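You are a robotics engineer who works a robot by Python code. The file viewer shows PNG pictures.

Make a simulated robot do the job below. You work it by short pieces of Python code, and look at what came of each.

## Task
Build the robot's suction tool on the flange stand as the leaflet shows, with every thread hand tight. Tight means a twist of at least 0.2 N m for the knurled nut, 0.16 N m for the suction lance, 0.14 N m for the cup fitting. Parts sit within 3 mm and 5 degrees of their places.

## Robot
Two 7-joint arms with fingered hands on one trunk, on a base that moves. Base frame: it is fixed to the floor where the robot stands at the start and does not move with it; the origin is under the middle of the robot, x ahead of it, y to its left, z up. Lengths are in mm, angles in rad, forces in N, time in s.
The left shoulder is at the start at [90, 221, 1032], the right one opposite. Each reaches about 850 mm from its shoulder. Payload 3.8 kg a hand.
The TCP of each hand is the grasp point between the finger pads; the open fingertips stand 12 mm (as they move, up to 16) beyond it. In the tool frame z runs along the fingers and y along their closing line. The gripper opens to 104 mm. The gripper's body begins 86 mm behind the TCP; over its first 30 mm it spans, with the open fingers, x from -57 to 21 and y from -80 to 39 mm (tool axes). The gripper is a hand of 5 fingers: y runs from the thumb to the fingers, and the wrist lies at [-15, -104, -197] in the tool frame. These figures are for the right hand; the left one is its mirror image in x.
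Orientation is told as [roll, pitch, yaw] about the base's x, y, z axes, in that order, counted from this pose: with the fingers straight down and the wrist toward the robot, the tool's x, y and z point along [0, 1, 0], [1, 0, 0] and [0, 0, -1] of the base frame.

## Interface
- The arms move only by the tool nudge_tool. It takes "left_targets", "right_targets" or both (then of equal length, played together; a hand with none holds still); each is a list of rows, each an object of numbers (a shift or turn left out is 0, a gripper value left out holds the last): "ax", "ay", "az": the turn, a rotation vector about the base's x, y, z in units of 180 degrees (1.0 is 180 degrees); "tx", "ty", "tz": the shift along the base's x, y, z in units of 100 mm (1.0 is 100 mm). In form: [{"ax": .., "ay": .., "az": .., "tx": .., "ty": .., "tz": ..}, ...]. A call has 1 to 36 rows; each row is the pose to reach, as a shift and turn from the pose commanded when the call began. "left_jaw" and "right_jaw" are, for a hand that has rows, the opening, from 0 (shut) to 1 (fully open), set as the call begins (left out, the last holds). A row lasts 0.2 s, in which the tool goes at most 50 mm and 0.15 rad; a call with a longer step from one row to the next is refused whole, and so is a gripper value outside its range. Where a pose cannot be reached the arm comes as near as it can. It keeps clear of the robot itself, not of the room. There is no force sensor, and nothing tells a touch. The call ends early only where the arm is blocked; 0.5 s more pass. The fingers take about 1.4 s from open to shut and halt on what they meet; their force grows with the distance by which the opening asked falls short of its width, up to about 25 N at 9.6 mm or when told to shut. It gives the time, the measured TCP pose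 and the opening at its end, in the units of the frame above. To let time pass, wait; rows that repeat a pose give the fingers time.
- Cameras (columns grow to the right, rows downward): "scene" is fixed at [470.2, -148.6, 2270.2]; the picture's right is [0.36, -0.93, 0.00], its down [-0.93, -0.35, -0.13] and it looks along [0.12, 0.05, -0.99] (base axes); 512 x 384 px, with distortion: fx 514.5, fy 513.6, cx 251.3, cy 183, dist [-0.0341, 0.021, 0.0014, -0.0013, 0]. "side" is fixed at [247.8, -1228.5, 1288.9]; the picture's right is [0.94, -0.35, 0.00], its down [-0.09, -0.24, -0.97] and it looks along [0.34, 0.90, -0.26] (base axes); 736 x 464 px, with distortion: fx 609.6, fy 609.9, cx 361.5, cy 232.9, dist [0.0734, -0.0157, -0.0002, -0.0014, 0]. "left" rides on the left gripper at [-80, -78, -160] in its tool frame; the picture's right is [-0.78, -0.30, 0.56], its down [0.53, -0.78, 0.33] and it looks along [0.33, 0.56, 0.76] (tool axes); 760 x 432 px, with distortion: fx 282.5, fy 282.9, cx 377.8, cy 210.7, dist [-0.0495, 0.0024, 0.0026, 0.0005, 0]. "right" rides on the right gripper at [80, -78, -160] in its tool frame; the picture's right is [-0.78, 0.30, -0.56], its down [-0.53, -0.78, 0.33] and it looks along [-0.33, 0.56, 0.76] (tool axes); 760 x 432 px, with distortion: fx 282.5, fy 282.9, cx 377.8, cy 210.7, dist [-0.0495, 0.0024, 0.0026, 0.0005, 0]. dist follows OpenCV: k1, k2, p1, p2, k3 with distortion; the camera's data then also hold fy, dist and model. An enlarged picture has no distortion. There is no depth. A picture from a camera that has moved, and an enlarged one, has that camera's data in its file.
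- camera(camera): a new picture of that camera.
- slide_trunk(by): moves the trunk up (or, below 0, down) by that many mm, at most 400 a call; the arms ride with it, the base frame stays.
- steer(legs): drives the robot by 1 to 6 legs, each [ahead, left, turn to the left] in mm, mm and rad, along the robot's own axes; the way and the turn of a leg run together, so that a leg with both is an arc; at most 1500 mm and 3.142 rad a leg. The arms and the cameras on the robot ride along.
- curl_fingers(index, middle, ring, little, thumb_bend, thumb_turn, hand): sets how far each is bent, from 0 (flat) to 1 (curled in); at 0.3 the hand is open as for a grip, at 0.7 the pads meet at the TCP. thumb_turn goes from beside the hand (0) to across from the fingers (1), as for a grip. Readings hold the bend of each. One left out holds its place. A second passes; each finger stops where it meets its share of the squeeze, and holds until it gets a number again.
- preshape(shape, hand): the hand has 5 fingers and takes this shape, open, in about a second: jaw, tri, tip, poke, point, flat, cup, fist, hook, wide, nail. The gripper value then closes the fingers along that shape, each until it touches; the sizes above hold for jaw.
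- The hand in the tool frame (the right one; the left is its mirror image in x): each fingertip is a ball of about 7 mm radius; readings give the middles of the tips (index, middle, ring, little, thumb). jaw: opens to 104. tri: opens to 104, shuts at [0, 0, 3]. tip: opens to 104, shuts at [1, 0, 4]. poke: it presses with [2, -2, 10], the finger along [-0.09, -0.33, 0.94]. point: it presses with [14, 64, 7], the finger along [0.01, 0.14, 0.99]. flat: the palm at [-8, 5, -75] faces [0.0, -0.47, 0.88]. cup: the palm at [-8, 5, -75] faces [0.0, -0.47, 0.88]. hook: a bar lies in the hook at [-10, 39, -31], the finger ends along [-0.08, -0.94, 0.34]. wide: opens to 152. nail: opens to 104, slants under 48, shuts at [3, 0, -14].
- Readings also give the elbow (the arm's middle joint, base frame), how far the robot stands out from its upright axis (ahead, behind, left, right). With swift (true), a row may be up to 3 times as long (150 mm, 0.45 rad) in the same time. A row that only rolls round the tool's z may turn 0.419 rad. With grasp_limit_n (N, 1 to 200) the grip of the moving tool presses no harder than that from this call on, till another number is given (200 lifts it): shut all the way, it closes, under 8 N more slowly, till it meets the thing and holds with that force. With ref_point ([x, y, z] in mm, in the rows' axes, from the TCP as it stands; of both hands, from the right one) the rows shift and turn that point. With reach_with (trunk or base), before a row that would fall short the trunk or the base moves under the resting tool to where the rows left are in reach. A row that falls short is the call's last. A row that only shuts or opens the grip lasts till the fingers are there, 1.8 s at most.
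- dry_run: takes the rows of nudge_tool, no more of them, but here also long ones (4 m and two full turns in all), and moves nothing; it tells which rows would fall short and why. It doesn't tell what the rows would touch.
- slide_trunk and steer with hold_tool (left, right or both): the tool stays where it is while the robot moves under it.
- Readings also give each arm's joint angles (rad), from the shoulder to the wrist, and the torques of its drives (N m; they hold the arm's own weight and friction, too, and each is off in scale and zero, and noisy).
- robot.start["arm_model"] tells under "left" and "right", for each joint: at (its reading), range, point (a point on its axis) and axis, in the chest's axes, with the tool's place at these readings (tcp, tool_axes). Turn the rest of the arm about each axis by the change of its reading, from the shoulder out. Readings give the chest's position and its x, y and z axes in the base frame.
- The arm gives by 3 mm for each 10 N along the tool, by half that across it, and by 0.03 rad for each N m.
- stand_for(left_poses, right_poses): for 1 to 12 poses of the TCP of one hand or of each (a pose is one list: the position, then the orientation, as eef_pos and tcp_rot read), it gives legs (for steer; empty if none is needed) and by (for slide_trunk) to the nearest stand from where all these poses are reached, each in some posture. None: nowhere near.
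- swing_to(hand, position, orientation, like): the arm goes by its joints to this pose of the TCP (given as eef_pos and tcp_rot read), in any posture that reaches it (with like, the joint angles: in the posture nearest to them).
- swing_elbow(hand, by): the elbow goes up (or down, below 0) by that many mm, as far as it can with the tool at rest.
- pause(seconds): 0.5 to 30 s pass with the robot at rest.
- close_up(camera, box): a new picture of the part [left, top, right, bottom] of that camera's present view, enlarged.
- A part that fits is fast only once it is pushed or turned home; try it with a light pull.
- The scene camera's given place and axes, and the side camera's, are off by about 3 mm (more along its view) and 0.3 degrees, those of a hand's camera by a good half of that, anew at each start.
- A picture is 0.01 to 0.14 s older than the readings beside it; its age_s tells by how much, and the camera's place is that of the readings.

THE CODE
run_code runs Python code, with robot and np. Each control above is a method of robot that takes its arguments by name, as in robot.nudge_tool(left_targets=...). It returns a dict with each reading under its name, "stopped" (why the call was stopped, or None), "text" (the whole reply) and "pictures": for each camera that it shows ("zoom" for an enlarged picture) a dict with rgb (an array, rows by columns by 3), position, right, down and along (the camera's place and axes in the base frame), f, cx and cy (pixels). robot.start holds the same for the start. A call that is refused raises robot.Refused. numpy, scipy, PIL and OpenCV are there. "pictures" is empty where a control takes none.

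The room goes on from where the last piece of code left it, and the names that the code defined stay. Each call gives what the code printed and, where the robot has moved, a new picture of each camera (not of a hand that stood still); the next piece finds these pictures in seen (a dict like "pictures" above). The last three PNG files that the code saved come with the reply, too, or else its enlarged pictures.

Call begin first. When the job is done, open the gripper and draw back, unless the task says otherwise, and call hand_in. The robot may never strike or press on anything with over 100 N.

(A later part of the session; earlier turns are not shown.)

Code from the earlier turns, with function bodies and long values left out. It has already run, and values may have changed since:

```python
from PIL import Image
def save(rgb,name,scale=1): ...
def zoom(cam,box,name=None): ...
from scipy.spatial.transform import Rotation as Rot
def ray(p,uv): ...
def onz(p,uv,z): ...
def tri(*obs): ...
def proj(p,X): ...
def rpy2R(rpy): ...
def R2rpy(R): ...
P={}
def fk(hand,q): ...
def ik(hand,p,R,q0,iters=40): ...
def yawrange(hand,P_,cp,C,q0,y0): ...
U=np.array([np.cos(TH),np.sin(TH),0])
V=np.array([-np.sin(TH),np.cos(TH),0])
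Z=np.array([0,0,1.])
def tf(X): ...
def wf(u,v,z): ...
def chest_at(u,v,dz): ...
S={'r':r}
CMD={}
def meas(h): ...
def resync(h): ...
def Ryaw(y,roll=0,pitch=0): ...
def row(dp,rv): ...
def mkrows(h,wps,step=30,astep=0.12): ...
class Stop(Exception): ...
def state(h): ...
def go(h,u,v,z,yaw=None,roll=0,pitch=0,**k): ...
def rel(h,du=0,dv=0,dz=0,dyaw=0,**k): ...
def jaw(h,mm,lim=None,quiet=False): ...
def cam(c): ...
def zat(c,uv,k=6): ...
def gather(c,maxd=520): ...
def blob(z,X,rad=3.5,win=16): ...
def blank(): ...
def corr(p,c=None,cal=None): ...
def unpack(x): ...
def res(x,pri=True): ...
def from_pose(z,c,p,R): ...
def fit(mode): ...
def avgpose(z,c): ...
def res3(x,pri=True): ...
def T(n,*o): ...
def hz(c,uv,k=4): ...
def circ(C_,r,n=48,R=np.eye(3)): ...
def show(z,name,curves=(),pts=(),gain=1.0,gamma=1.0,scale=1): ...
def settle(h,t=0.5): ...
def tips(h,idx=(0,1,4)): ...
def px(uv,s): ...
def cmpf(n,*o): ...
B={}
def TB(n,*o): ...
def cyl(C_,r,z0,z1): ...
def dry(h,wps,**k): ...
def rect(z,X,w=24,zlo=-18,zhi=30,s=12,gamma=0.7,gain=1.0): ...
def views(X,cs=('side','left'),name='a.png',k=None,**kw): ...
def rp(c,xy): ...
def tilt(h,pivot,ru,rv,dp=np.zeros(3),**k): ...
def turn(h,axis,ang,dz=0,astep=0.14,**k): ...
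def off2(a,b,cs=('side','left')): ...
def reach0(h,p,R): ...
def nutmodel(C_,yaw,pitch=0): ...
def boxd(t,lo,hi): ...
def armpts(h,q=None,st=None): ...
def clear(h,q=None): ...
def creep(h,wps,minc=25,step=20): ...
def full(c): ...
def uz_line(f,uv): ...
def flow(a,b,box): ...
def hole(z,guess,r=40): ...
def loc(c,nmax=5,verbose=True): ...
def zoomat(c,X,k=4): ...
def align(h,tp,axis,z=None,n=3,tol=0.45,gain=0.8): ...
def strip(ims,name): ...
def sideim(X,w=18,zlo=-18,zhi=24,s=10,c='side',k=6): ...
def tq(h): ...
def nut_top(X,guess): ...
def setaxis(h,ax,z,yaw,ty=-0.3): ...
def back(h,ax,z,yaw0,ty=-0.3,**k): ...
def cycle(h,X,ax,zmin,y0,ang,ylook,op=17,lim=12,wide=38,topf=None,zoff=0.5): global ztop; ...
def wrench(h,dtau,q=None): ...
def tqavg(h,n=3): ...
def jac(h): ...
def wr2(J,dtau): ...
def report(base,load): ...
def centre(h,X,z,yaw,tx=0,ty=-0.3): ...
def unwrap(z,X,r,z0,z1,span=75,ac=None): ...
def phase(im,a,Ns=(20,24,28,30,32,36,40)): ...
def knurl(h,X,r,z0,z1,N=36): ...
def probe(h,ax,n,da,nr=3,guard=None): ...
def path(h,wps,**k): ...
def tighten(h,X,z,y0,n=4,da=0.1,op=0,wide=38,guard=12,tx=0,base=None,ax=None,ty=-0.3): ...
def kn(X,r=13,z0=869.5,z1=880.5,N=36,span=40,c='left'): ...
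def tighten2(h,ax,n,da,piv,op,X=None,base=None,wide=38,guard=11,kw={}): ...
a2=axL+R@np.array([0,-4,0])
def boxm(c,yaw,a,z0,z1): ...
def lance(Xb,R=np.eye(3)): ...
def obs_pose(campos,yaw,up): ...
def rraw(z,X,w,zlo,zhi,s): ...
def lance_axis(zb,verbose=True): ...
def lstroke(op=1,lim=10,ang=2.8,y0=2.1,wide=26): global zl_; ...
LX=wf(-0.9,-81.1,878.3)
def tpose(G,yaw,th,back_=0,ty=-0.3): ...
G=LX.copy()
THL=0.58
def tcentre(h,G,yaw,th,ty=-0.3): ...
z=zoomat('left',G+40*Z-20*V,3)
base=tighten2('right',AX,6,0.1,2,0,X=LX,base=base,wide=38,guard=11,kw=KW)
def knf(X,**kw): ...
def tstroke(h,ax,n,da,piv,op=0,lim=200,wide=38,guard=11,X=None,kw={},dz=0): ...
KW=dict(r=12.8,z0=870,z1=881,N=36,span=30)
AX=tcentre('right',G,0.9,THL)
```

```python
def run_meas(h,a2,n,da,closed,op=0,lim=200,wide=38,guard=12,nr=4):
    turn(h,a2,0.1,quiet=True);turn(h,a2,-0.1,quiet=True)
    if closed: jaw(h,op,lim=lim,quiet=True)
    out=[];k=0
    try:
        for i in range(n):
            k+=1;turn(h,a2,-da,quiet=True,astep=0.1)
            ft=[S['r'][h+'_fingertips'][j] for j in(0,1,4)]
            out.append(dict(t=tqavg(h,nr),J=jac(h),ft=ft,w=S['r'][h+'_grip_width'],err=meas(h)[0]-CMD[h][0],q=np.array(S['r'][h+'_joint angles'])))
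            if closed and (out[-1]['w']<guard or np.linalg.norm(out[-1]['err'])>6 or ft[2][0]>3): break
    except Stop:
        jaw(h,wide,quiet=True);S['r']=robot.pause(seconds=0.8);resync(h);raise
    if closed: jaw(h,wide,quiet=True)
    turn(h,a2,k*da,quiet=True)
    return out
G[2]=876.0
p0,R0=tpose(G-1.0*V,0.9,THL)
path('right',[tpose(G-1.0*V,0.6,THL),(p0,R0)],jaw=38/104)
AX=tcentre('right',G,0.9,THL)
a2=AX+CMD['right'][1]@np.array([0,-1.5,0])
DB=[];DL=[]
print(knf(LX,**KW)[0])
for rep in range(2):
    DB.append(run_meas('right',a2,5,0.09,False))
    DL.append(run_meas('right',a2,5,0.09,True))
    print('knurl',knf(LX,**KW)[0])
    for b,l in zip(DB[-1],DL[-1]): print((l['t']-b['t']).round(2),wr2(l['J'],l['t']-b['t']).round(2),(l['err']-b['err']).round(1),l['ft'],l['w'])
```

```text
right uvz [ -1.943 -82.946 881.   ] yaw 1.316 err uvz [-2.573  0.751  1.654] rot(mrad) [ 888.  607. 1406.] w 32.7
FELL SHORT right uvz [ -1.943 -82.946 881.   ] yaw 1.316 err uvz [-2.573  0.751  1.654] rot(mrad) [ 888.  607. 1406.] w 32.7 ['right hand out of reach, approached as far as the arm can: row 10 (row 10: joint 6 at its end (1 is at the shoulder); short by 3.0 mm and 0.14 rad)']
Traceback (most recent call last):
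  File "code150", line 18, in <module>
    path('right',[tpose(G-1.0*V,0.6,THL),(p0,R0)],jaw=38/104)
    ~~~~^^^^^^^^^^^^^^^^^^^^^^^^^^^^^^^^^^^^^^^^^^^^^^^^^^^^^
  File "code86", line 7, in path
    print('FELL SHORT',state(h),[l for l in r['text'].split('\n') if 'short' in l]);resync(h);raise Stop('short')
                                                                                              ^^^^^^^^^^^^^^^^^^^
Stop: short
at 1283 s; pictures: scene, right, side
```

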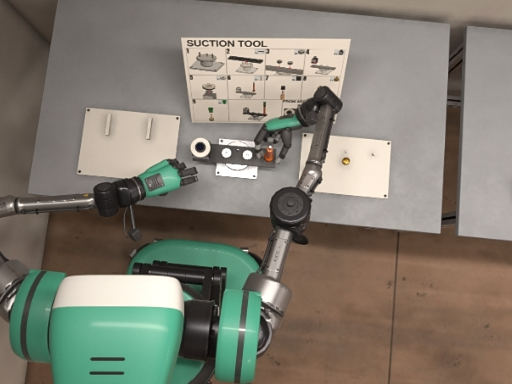

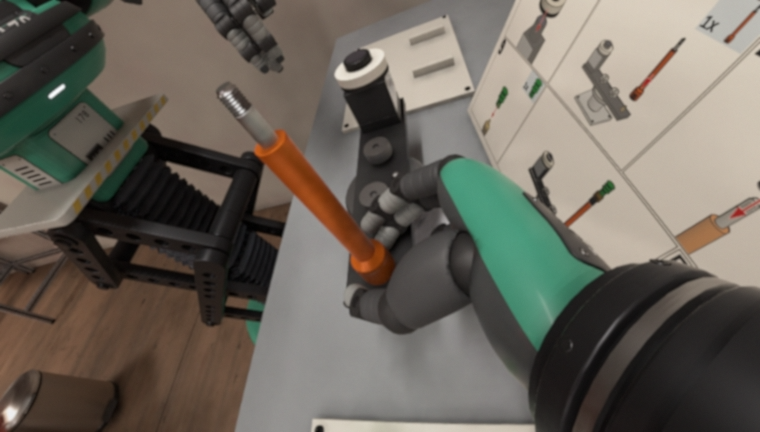

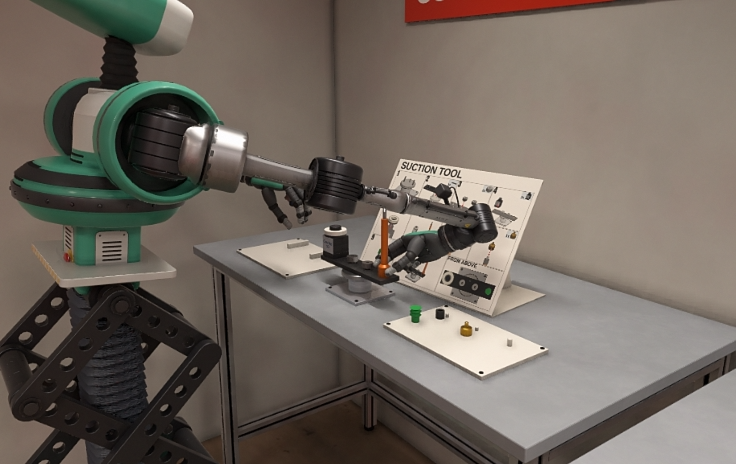

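```python
R0=np.array([[0,1,0],[1,0,0],[0,0,-1.]])
resync('right');print(state('right'),state('left'))
print(clear('right'))
p,R=meas('right')
for n,t in dict(wrist=(-15,-104,-197),cam=(80,-78,-160),k1=(-58,60,-60),k2=(24,74,-40),k3=(-58,39,-100),k4=(-58,-68,-129),k5=(-58,74,-35),k6=(-45,10,-30)).items(): print(n,tf(p+R@np.array(t)).round())
print([tf(t).round(1) for t in tips('right',(0,1,2,3,4))])
print([k for k in P.keys()]);print([k for k in B.keys()])
z=zoomat('side',wf(100,-90,940),3);show(z,'a.png',scale=1.5,gamma=0.8)
z=zoomat('scene',wf(100,-90,940),4);show(z,'b.png',scale=2,gamma=0.8)
z=zoomat('left',wf(100,-90,940),2.2);show(z,'c.png',scale=1.5,gamma=0.8)
```

```text
right uvz [ -1.943 -82.946 881.   ] yaw 1.316 err uvz [0. 0. 0.] rot(mrad) [0. 0. 0.] w 32.7 left uvz [-93.809 126.753 957.6  ] yaw -1.127 err uvz [-0.968  1.362 -1.079] rot(mrad) [-3.  0. -4.] w 24.1
sh [-434.  -71. 1172.] el [-163. -141. 1086.] wr [ 142. -219.  989.] {'upper': 230, 'elbow': 210, 'fore': 148, 'wrist': 133, 'hand': 32, 'cam': 214}
wrist [ 140. -219.  987.]
cam [  67. -168. 1043.]
k1 [ 92. -47. 862.]
k2 [ 37. -13. 917.]
k3 [120. -74. 886.]
k4 [ 116. -182.  911.]
k5 [ 76. -29. 847.]
k6 [ 49. -88. 860.]
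[array([ -3.7, -54.8, 884.2]), array([  4. , -64.9, 871.4]), array([  55. , -104.5,  892.4]), array([  65.7, -108.1,  886. ]), array([ -11. , -108.7,  881.2])]
['studL_top', 'studR_top', 'pin_top', 'studL_bot', 'studR_bot', 'st_screwNL', 'st_screwNR', 'st_screwFR', 'brass_top', 'holeL', 'holeR', 'holeP', 'dow1', 'dow2', 'bar_NL', 'bar_NR', 'bar_FR', 'bar_FL', 'ring', 'lens', 'lt_NL', 'lt_NR', 'lt_FR', 'nut1', 'nut2', 'cup', 'sleeve', 'fit_top', 'peg1', 'peg2', 'rt_FL', 'lance_top', 'lance_sh', 'leafTL', 'leafTR']
['studL', 'studR', 'brass', 'dow1', 'dow2', 'NL', 'NR', 'FR', 'FL', 'd1', 'd2', 'cNR', 'cFR', 'cNL', 'lens', 'cNRb']
at 1283 s; pictures: a.png, b.png, c.png
```

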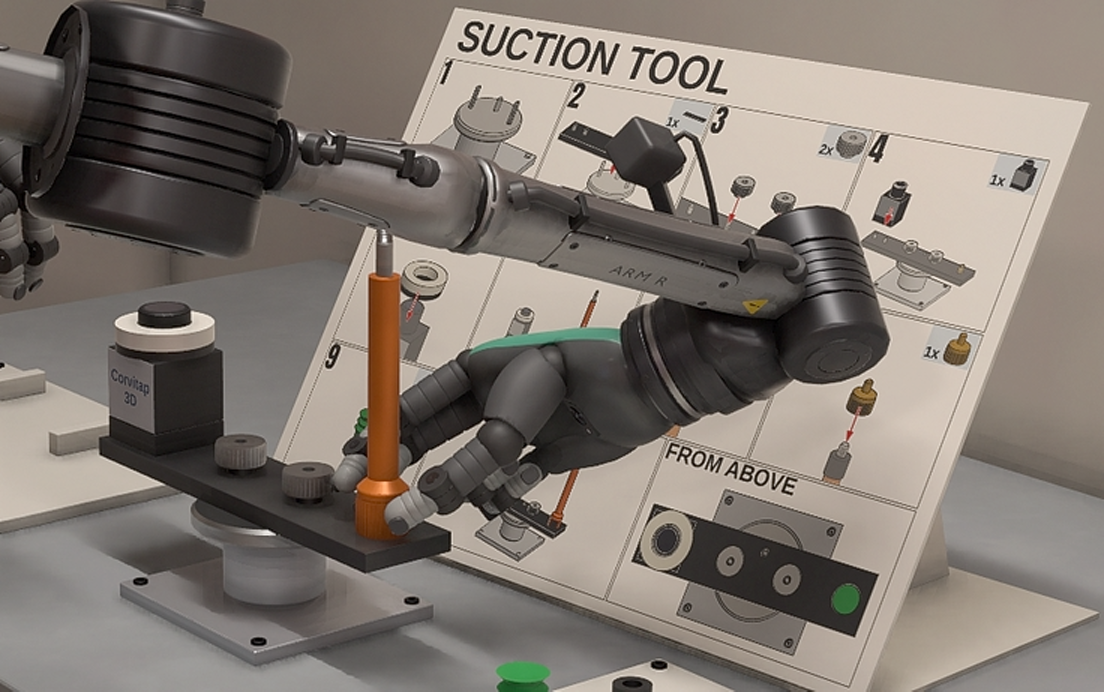

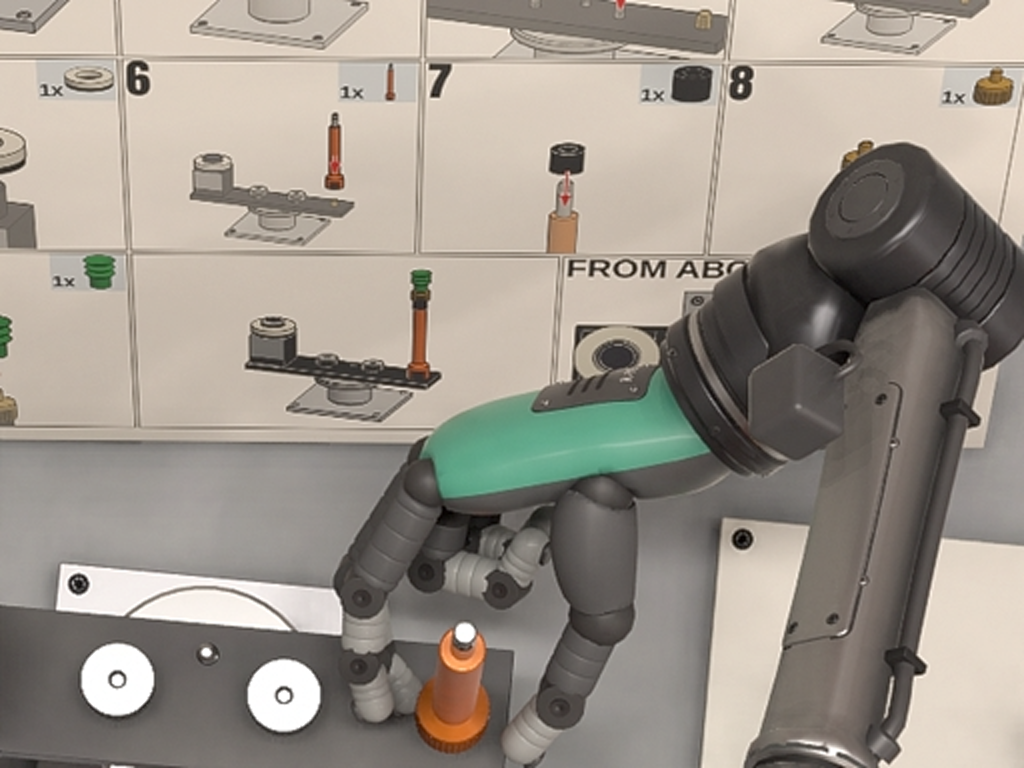

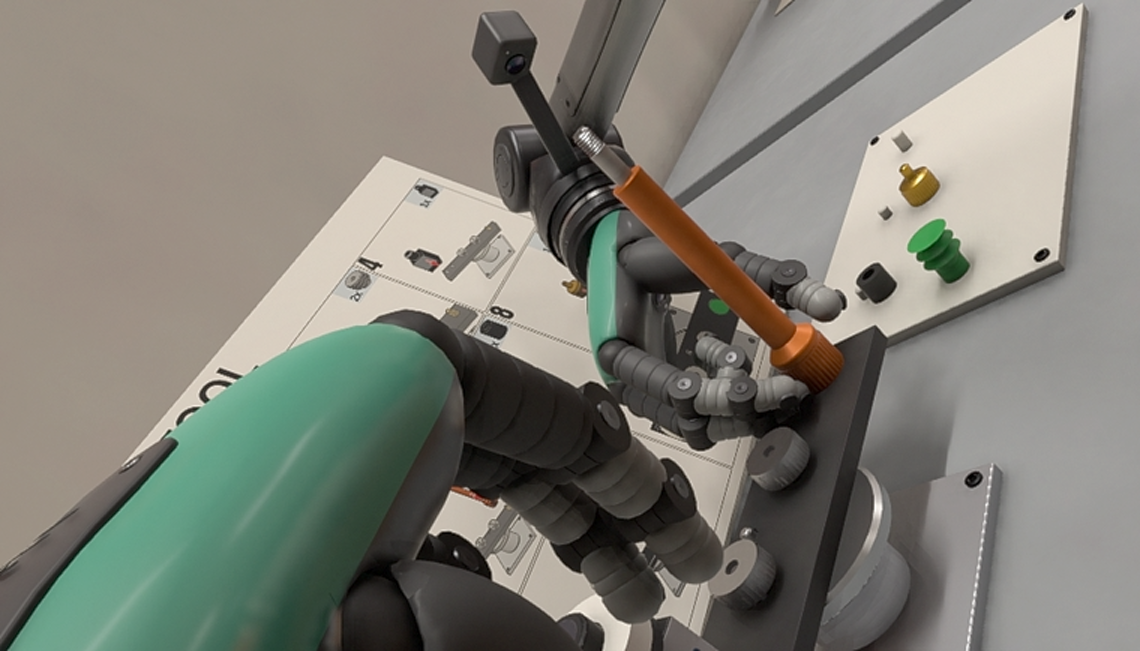

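```python
pa,Ra=CMD['right'];pb,Rb=tpose(G+4*Z-1.0*V,0.6,THL)
rv=Rot.from_matrix(Rb@Ra.T).as_rotvec();print(np.linalg.norm(rv))
Rm=Rot.from_rotvec(rv*0.25).as_matrix()@Ra
dry('right',[(pa+4*Z,Rm),(pb,Rb)],astep=0.08)
path('right',[(pa+4*Z,Rm)],astep=0.08,hold=1)
print(S['r']['right_joint angles'],S['r']['right_fingertips'],clear('right'))
```

```text
0.8042198439500441
every row is in reach
right fingertips at the last pose, as now bent (base frame): [[731.0, -73.0, 881.0], [737.0, -87.0, 872.0], [756.0, -138.0, 913.0], [765.0, -147.0, 912.0], [703.0, -119.0, 878.0]]
right uvz [ -1.589 -81.281 885.6  ] yaw 1.143 err uvz [0.354 1.666 0.6  ] rot(mrad) [2. 8. 8.] w 37.5
[1.415, 0.726, -1.632, 0.843, 2.499, -1.627, -0.801] [[9.4, 26.4, 4.3], [-8.9, 28.3, 4.0], [-24.9, -7.4, -56.2], [-36.5, -7.7, -62.0], [-0.4, -27.1, 3.0]] sh [-436.  -70. 1173.] el [-207. -242. 1108.] wr [ 106. -234. 1008.] {'upper': 256, 'elbow': 236, 'fore': 168, 'wrist': 153, 'hand': 35, 'cam': 225}
at 1284 s; pictures: scene, right, side
```

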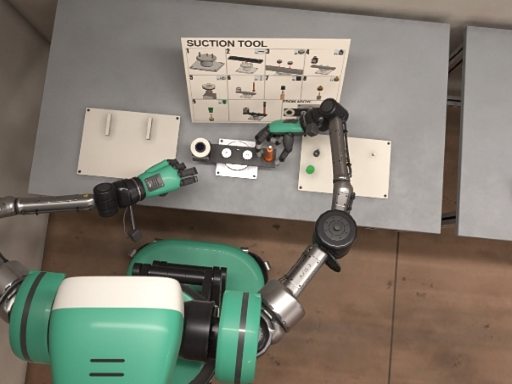

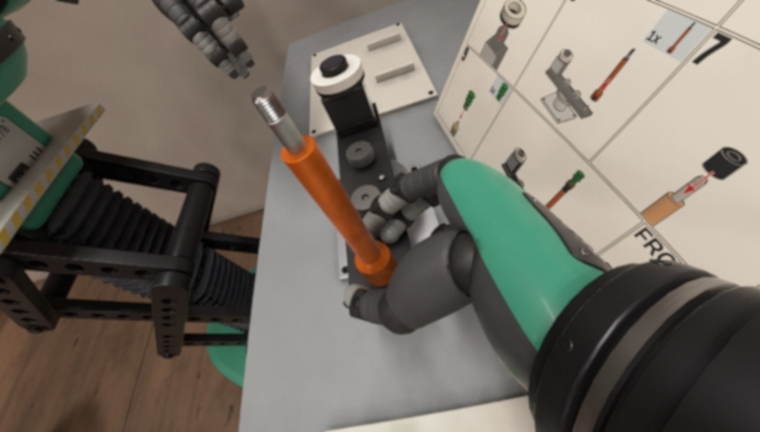

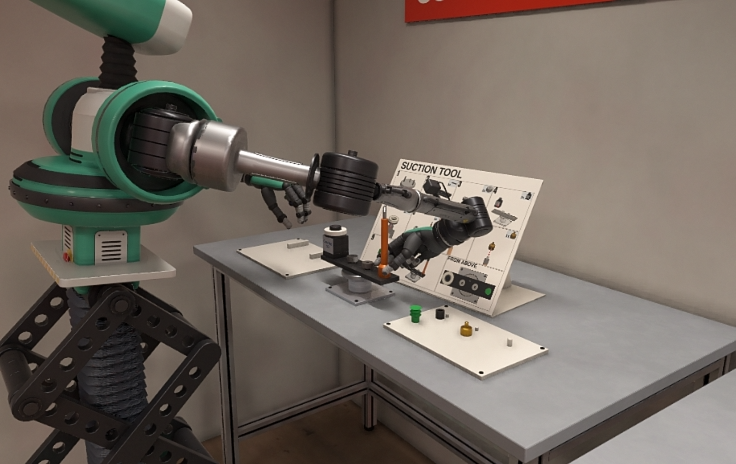

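```python
_RZERO=np.array([[0,1,0],[1,0,0],[0,0,-1.]])
def rpy2R(rpy,_r=_RZERO): return Rot.from_euler('xyz',rpy).as_matrix()@_r
def R2rpy(R,_r=_RZERO): return Rot.from_matrix(R@_r.T).as_euler('xyz')
path('right',[tpose(G+4*Z-1.0*V,0.9,THL)],astep=0.08,hold=1)
path('right',[tpose(G-1.0*V,0.9,THL)],hold=1)
print(S['r']['right_joint angles'])
AX=tcentre('right',G,0.9,THL)
print('knurl',knf(LX,**KW)[0])
print(tf(P['leafTL']),tf(P['leafTR']))
z=zoomat('side',P['leafTR'],6);show(z,'a.png',pts=[P['leafTR']])
z=zoomat('left',G+40*Z-20*V,3);show(z,'b.png',scale=1.5,gamma=0.7)
```

```text
right uvz [  0.672 -82.109 882.3  ] yaw 0.902 err uvz [ 0.042  1.589 -1.046] rot(mrad) [-4.  2.  2.] w 37.8
right uvz [  2.507 -81.471 882.   ] yaw 0.898 err uvz [1.876 2.226 2.654] rot(mrad) [-2. -4. -2.] w 37.8
[1.414, 1.077, -1.588, 1.395, 2.37, -1.112, -0.707]
left over [-0.785 -1.165 -2.097]
knurl (10.1, -4.7)
[ 243.268  158.034 1063.158] [ 280.383 -258.639 1065.126]
at 1287 s; pictures: scene, right, side, a.png, b.png
```

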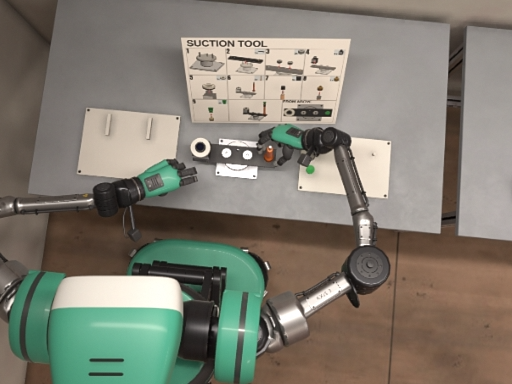

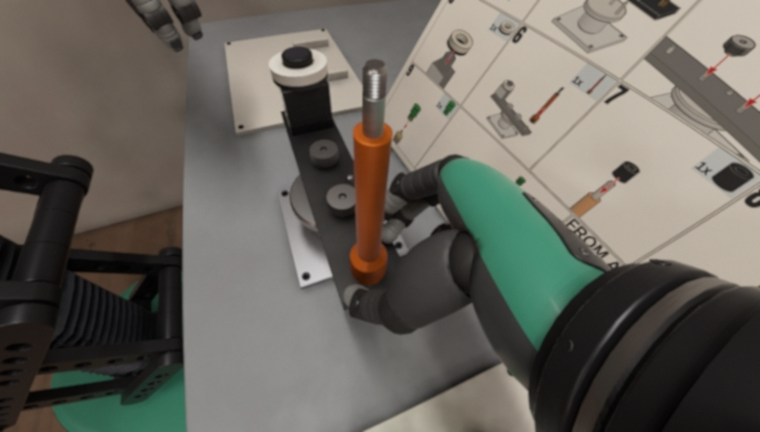

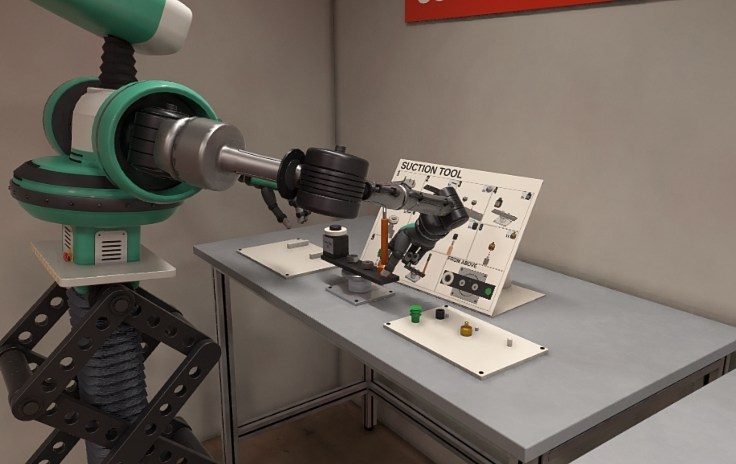

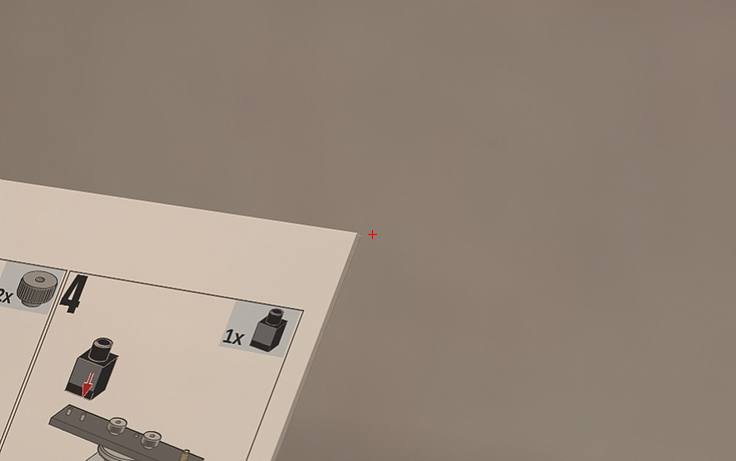

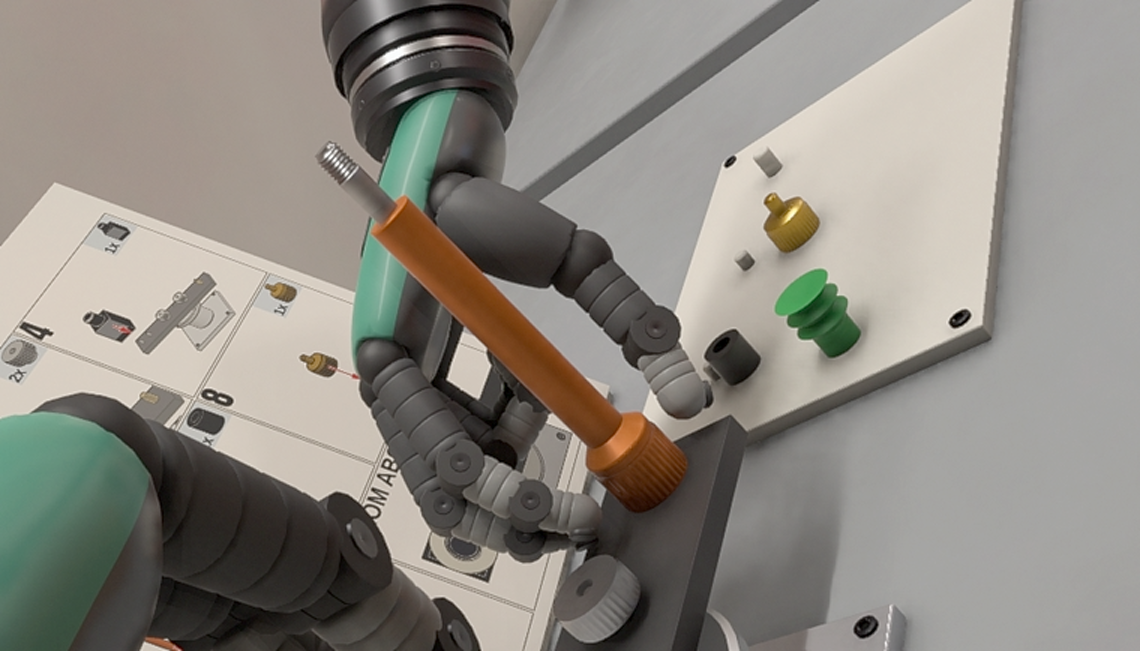

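```python
G[2]=879.5
path('right',[tpose(G+2*Z-1.0*V,0.9,THL)],hold=1)
AX=tcentre('right',G,0.9,THL);print(state('right'),tf(AX))
a2=AX+CMD['right'][1]@np.array([0,-1.5,0])
DB=[];DL=[]
print(knf(LX,**KW)[0])
for rep in range(2):
    DB.append(run_meas('right',a2,5,0.09,False))
    DL.append(run_meas('right',a2,5,0.09,True))
    print('knurl',knf(LX,**KW)[0])
    for b,l in zip(DB[-1],DL[-1]): print((l['t']-b['t']).round(2),wr2(l['J'],l['t']-b['t']).round(2),(l['err']-b['err']).round(1),l['ft'],l['w'])
```

```text
right uvz [  1.873 -82.646 883.4  ] yaw 0.897 err uvz [ 1.243  1.052 -1.446] rot(mrad) [-6.  9. -3.] w 34.6
left over [0.113 0.822 0.413]
right uvz [  0.635 -83.757 881.9  ] yaw 0.898 err uvz [ 0.88   0.854 -3.103] rot(mrad) [-7. 12. -2.] w 38.1 [ -1.663 -82.192 879.5  ]
(12.2, -4.7)
knurl (12.7, -4.7)
[ 0.55  1.06 -0.09 -0.58 -0.21  0.03 -0.01] [ 0.64 -1.76  0.48 -0.   -0.   -0.04] [0.  2.8 0.7] [[8.4, 14.6, 3.7], [-7.7, 16.3, 3.7], [0.2, -15.6, 3.0]] 15.6
[ 1.22  0.41  0.74 -0.84  0.04  0.16  0.02] [ 1.18 -1.23  1.82 -0.    0.01 -0.01] [-1.   1.4  1.4] [[9.5, 14.4, 3.7], [-7.9, 16.4, 4.0], [-0.9, -15.6, 1.7]] 15.5
[ 1.66  0.92  1.75 -0.87  0.3   0.62  0.15] [ 2.21 -0.65  3.02  0.01 -0.   -0.16] [-1.2  2.2  2.6] [[9.5, 14.4, 3.7], [-7.9, 16.4, 4.0], [-0.7, -16.4, 2.5]] 16.5
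[ 1.39  1.33  1.49 -1.1   0.22  0.84  0.26] [ 2.43 -0.68  2.23  0.01 -0.01 -0.37] [-1.7  2.2  1.2] [[8.9, 15.4, 3.7], [-8.1, 17.1, 4.1], [-0.1, -16.0, 2.3]] 16.1
[ 1.5   6.25  0.76 -5.07 -1.08  0.39 -0.13] [  3.57 -11.74   2.98   0.     0.01  -0.17] [-2.3  7.6 -0.9] [[7.8, 9.9, 3.3], [-10.2, 14.8, 3.0], [14.5, -4.2, -1.7]] 13.9
knurl (12.8, -4.7)
[ 0.34  1.11  0.12 -1.08 -0.3   0.24 -0.04] [ 1.61 -1.81  0.06  0.    0.   -0.04] [-2.   0.3 -0.5] [[9.5, 16.6, 3.2], [-8.7, 17.3, 3.6], [-0.8, -15.6, 2.6]] 18.7
[ 1.17  0.86  0.87 -0.86  0.05  0.59  0.04] [ 2.45 -0.42  1.18  0.01 -0.01 -0.09] [-2.1 -0.1 -1.9] [[9.5, 16.6, 3.2], [-8.7, 17.3, 3.6], [-2.2, -15.7, 1.8]] 18.3
[-0.27  0.99  0.08 -1.38 -0.21  0.65  0.03] [ 2.56 -0.53 -1.14  0.03 -0.   -0.17] [-1.5  1.2  1.5] [[9.5, 16.6, 3.2], [-8.8, 16.9, 4.2], [-1.6, -14.8, 2.0]] 18.1
[-0.07  1.46  0.2  -1.71 -0.24  0.54  0.15] [ 1.92 -1.88 -0.39  0.01  0.   -0.33] [-1.6  0.4  2.4] [[8.6, 15.4, 3.8], [-10.0, 17.1, 3.6], [-1.9, -15.7, 1.8]] 18.1
[-0.14 -0.64 -0.3   1.13  0.39 -0.25  0.22] [-2.35  1.31  0.57 -0.    0.   -0.24] [ 1.9 -0.7 -1.4] [[8.9, 16.1, 4.4], [-10.2, 15.3, 3.6], [-0.8, -15.7, 1.9]] 17.7
at 1341 s; pictures: scene, side, 2838_zoom.png, 2839_zoom.png, 2840_zoom.png
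```

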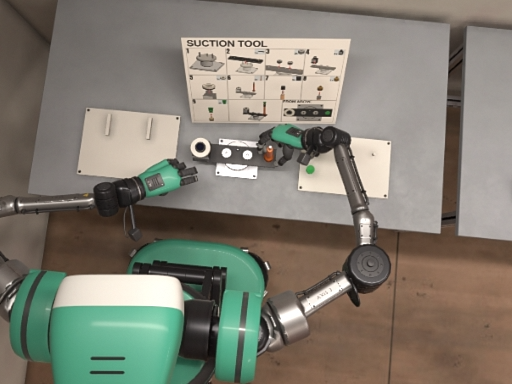

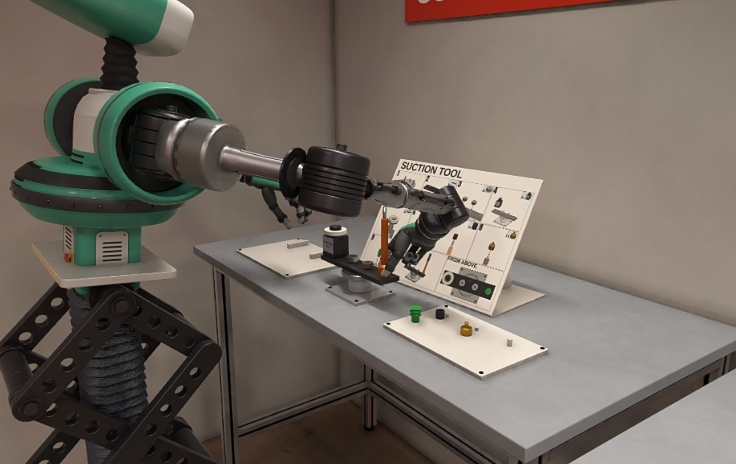

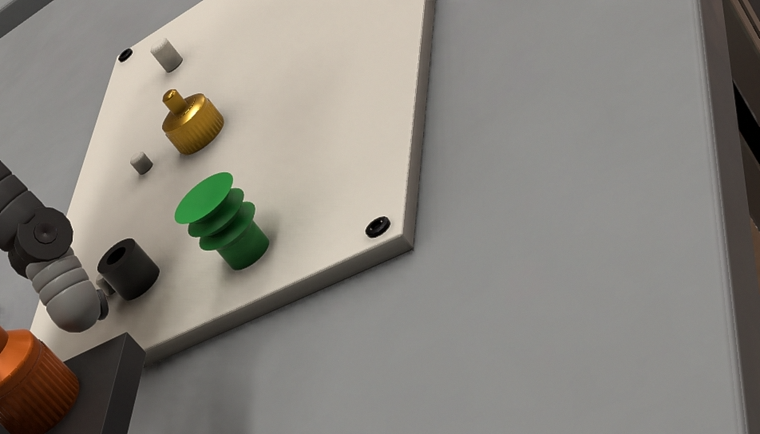

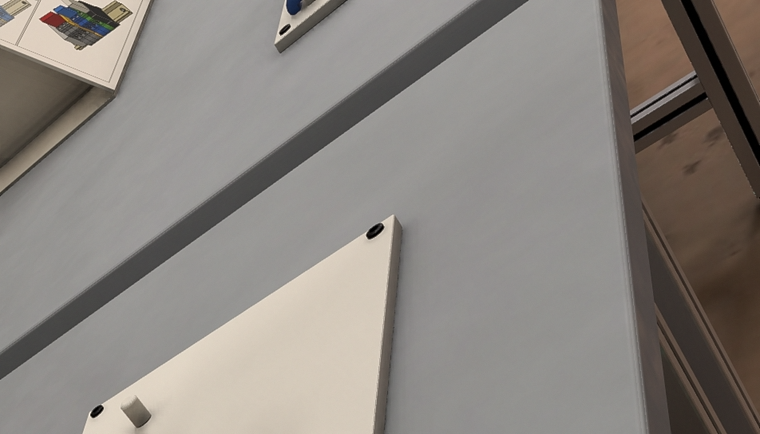

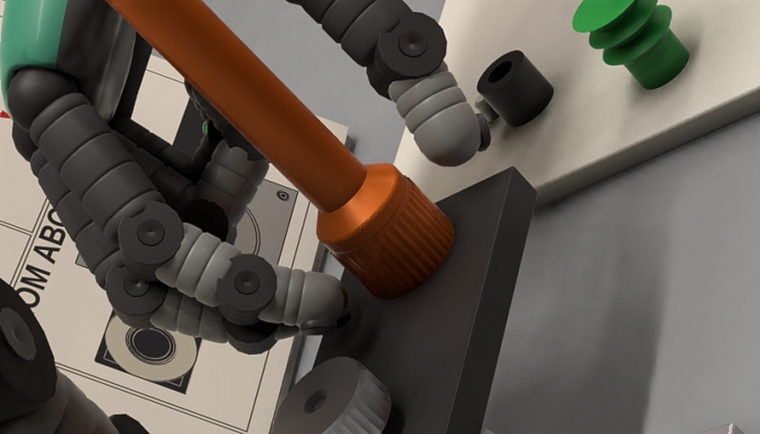

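```python
jaw('right',44,quiet=True)
turn('right',AX,-0.35,quiet=True)
p_,R_=CMD['right'];xh=Ryaw(0.55)@np.array([1.,0,0])
path('right',[(p_-25*xh+3*Z,R_),(p_-65*xh+30*Z,R_)],step=12)
SV=P['sleeve'].copy()
wps=[(wf(35,-200,925),Ryaw(0.7)),(wf(34.8,-217.6,880),Ryaw(1.45))]
dry('right',wps)
path('right',wps,step=20,jaw=28/104)
print(S['r']['right_joint angles'],clear('right'))
S['r']=robot.pause(seconds=0.5);print(state('right'))
hp=loc('right')
z=zoomat('side',SV,6);show(z,'a.png',curves=cyl(SV,9,808,823.5)+[circ(SV,4.5)],scale=1.5,gamma=0.7)
z=zoomat('right',SV,5);show(z,'b.png',curves=cyl(SV,9,808,823.5)+[circ(SV,4.5)],scale=1.5,gamma=0.7)
loc('left');z=zoomat('left',SV,6);show(z,'c.png',curves=cyl(SV,9,808,823.5)+[circ(SV,4.5)],scale=1.5,gamma=0.7)
```

```text
right uvz [  32.809 -139.565  911.1  ] yaw 0.549 err uvz [-0.004  0.8   -3.903] rot(mrad) [-1. 12. -1.] w 44.4
every row is in reach
right fingertips at the last pose, as now bent (base frame): [[778.0, -191.0, 872.0], [795.0, -189.0, 873.0], [816.0, -222.0, 932.0], [828.0, -221.0, 938.0], [794.0, -249.0, 874.0]]
right uvz [  35.98  -216.033  875.1  ] yaw 1.443 err uvz [ 1.18   1.567 -4.9  ] rot(mrad) [-4.  2. -7.] w 27.2
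[1.48, 1.121, -1.574, 1.211, 2.211, -1.276, -1.522] sh [-435.  -70. 1173.] el [-285. -320. 1142.] wr [  38. -320. 1074.] {'upper': 307, 'elbow': 287, 'fore': 233, 'wrist': 218, 'hand': 26, 'cam': 206}
right uvz [  35.831 -216.199  874.9  ] yaw 1.442 err uvz [ 1.031  1.401 -5.1  ] rot(mrad) [-5.  3. -8.] w 27.2
loc right ['rNL', 'rFL', 'sNR', 'sNL'] rms 0.01 tcp [  36.309 -215.397  875.479] vs cmd [ 1.509  2.203 -4.521]
loc left ['sNL', 'sNR', 'lFR', 'rNL', 'rNR'] rms 0.02 tcp [-93.742 126.715 958.38 ] vs cmd [-0.901  1.324 -0.299]
at 1348 s; pictures: scene, right, side, a.png, b.png, c.png
```

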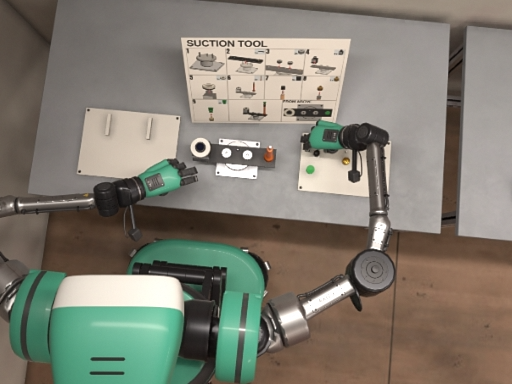

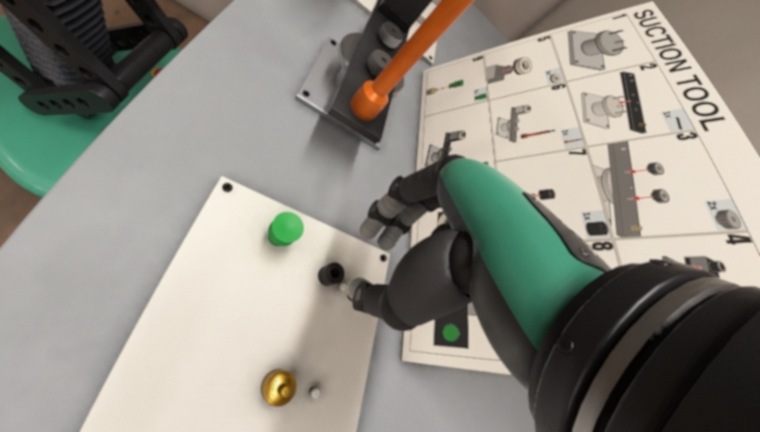

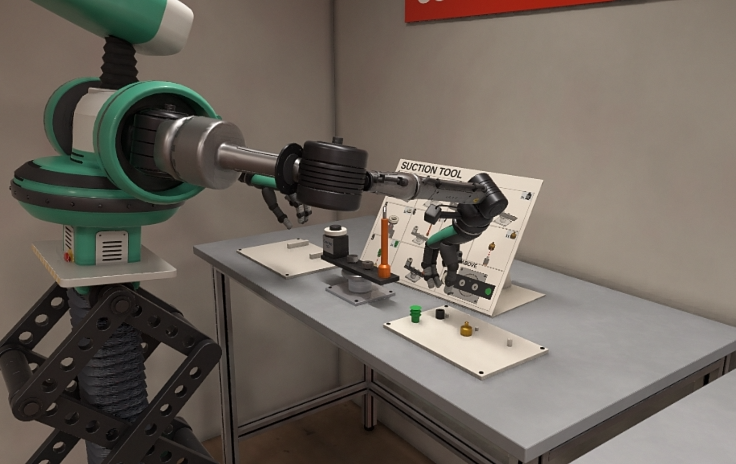

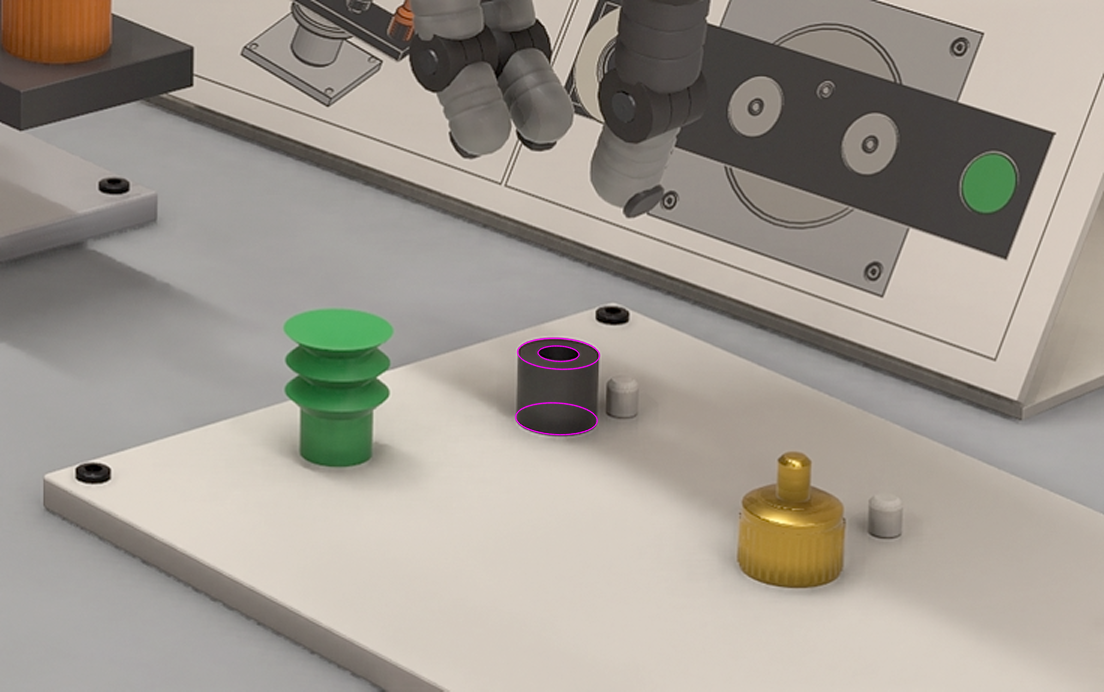

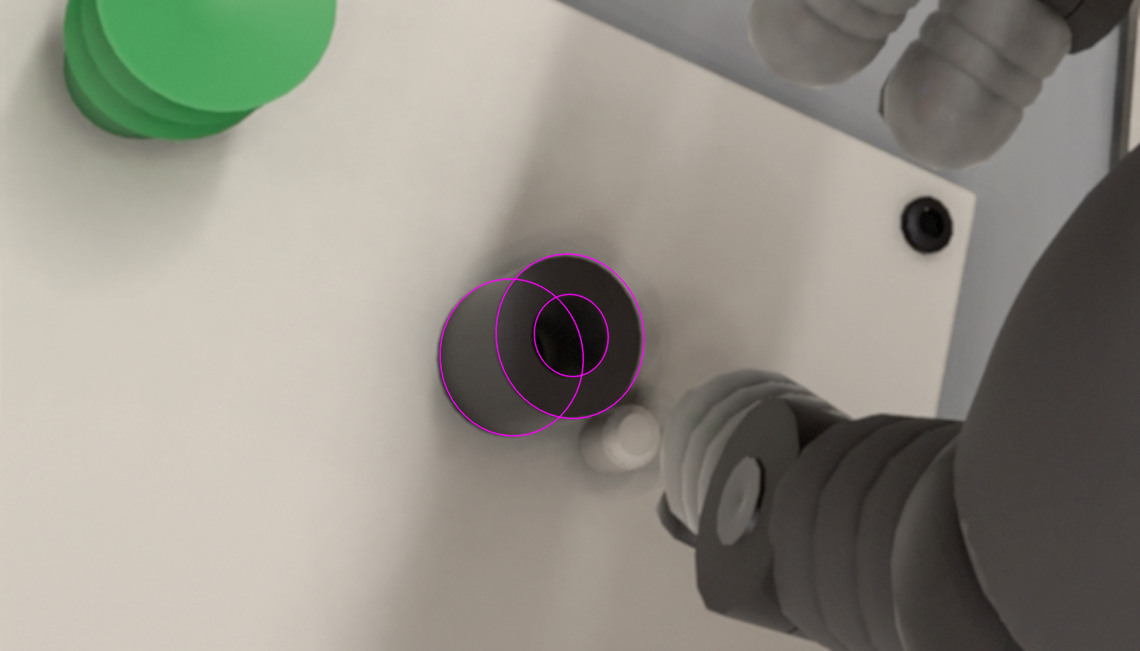

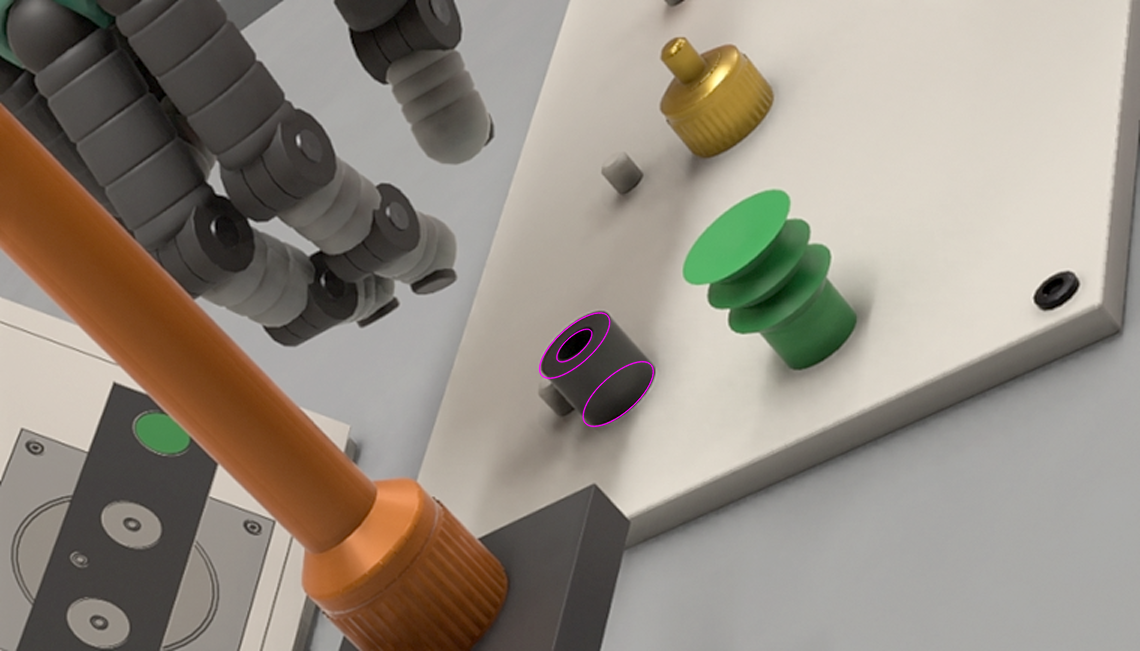

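```python
CMD['right']=(CMD['right'][0]+np.array([0,0,-4.5])+0.8*U+0.8*V,Rot.from_rotvec([-0.004,0.003,-0.007]).as_matrix()@CMD['right'][1])
ax=centre('right',SV,845,1.45,ty=-0.8);print(state('right'))
rel('right',dz=-23.5,step=8,hold=1)
ax=centre('right',SV,821.3,1.45,ty=-0.8);print(state('right'))
print([tf(t) for t in tips('right')])
z=zoomat('side',SV,6);show(z,'a.png',curves=cyl(SV,9,808,823.5)+[circ(SV,4.5)],scale=1.5,gamma=0.7)
z=zoomat('right',SV,4);show(z,'b.png',curves=cyl(SV,9,808,823.5)+[circ(SV,4.5)],scale=1.5,gamma=0.7)
```

```text
centred, left over [ 0.012  0.017 -0.506]
right uvz [  34.116 -219.047  845.6  ] yaw 1.449 err uvz [-0.256  0.139  1.399] rot(mrad) [-3.  4. -1.] w 27.2
right uvz [  35.275 -218.224  821.3  ] yaw 1.446 err uvz [0.903 0.962 0.599] rot(mrad) [-5.  5. -4.] w 27.2
centred, left over [-0.35  -0.084 -0.448]
right uvz [  36.166 -220.646  821.1  ] yaw 1.450 err uvz [ 1.541 -0.776  0.507] rot(mrad) [-4.  5.  0.] w 27.2
[array([  30.611, -199.04 ,  817.128]), array([  47.871, -200.427,  817.356]), array([  33.677, -241.914,  818.707])]
at 1353 s; pictures: scene, right, side, a.png, b.png
```

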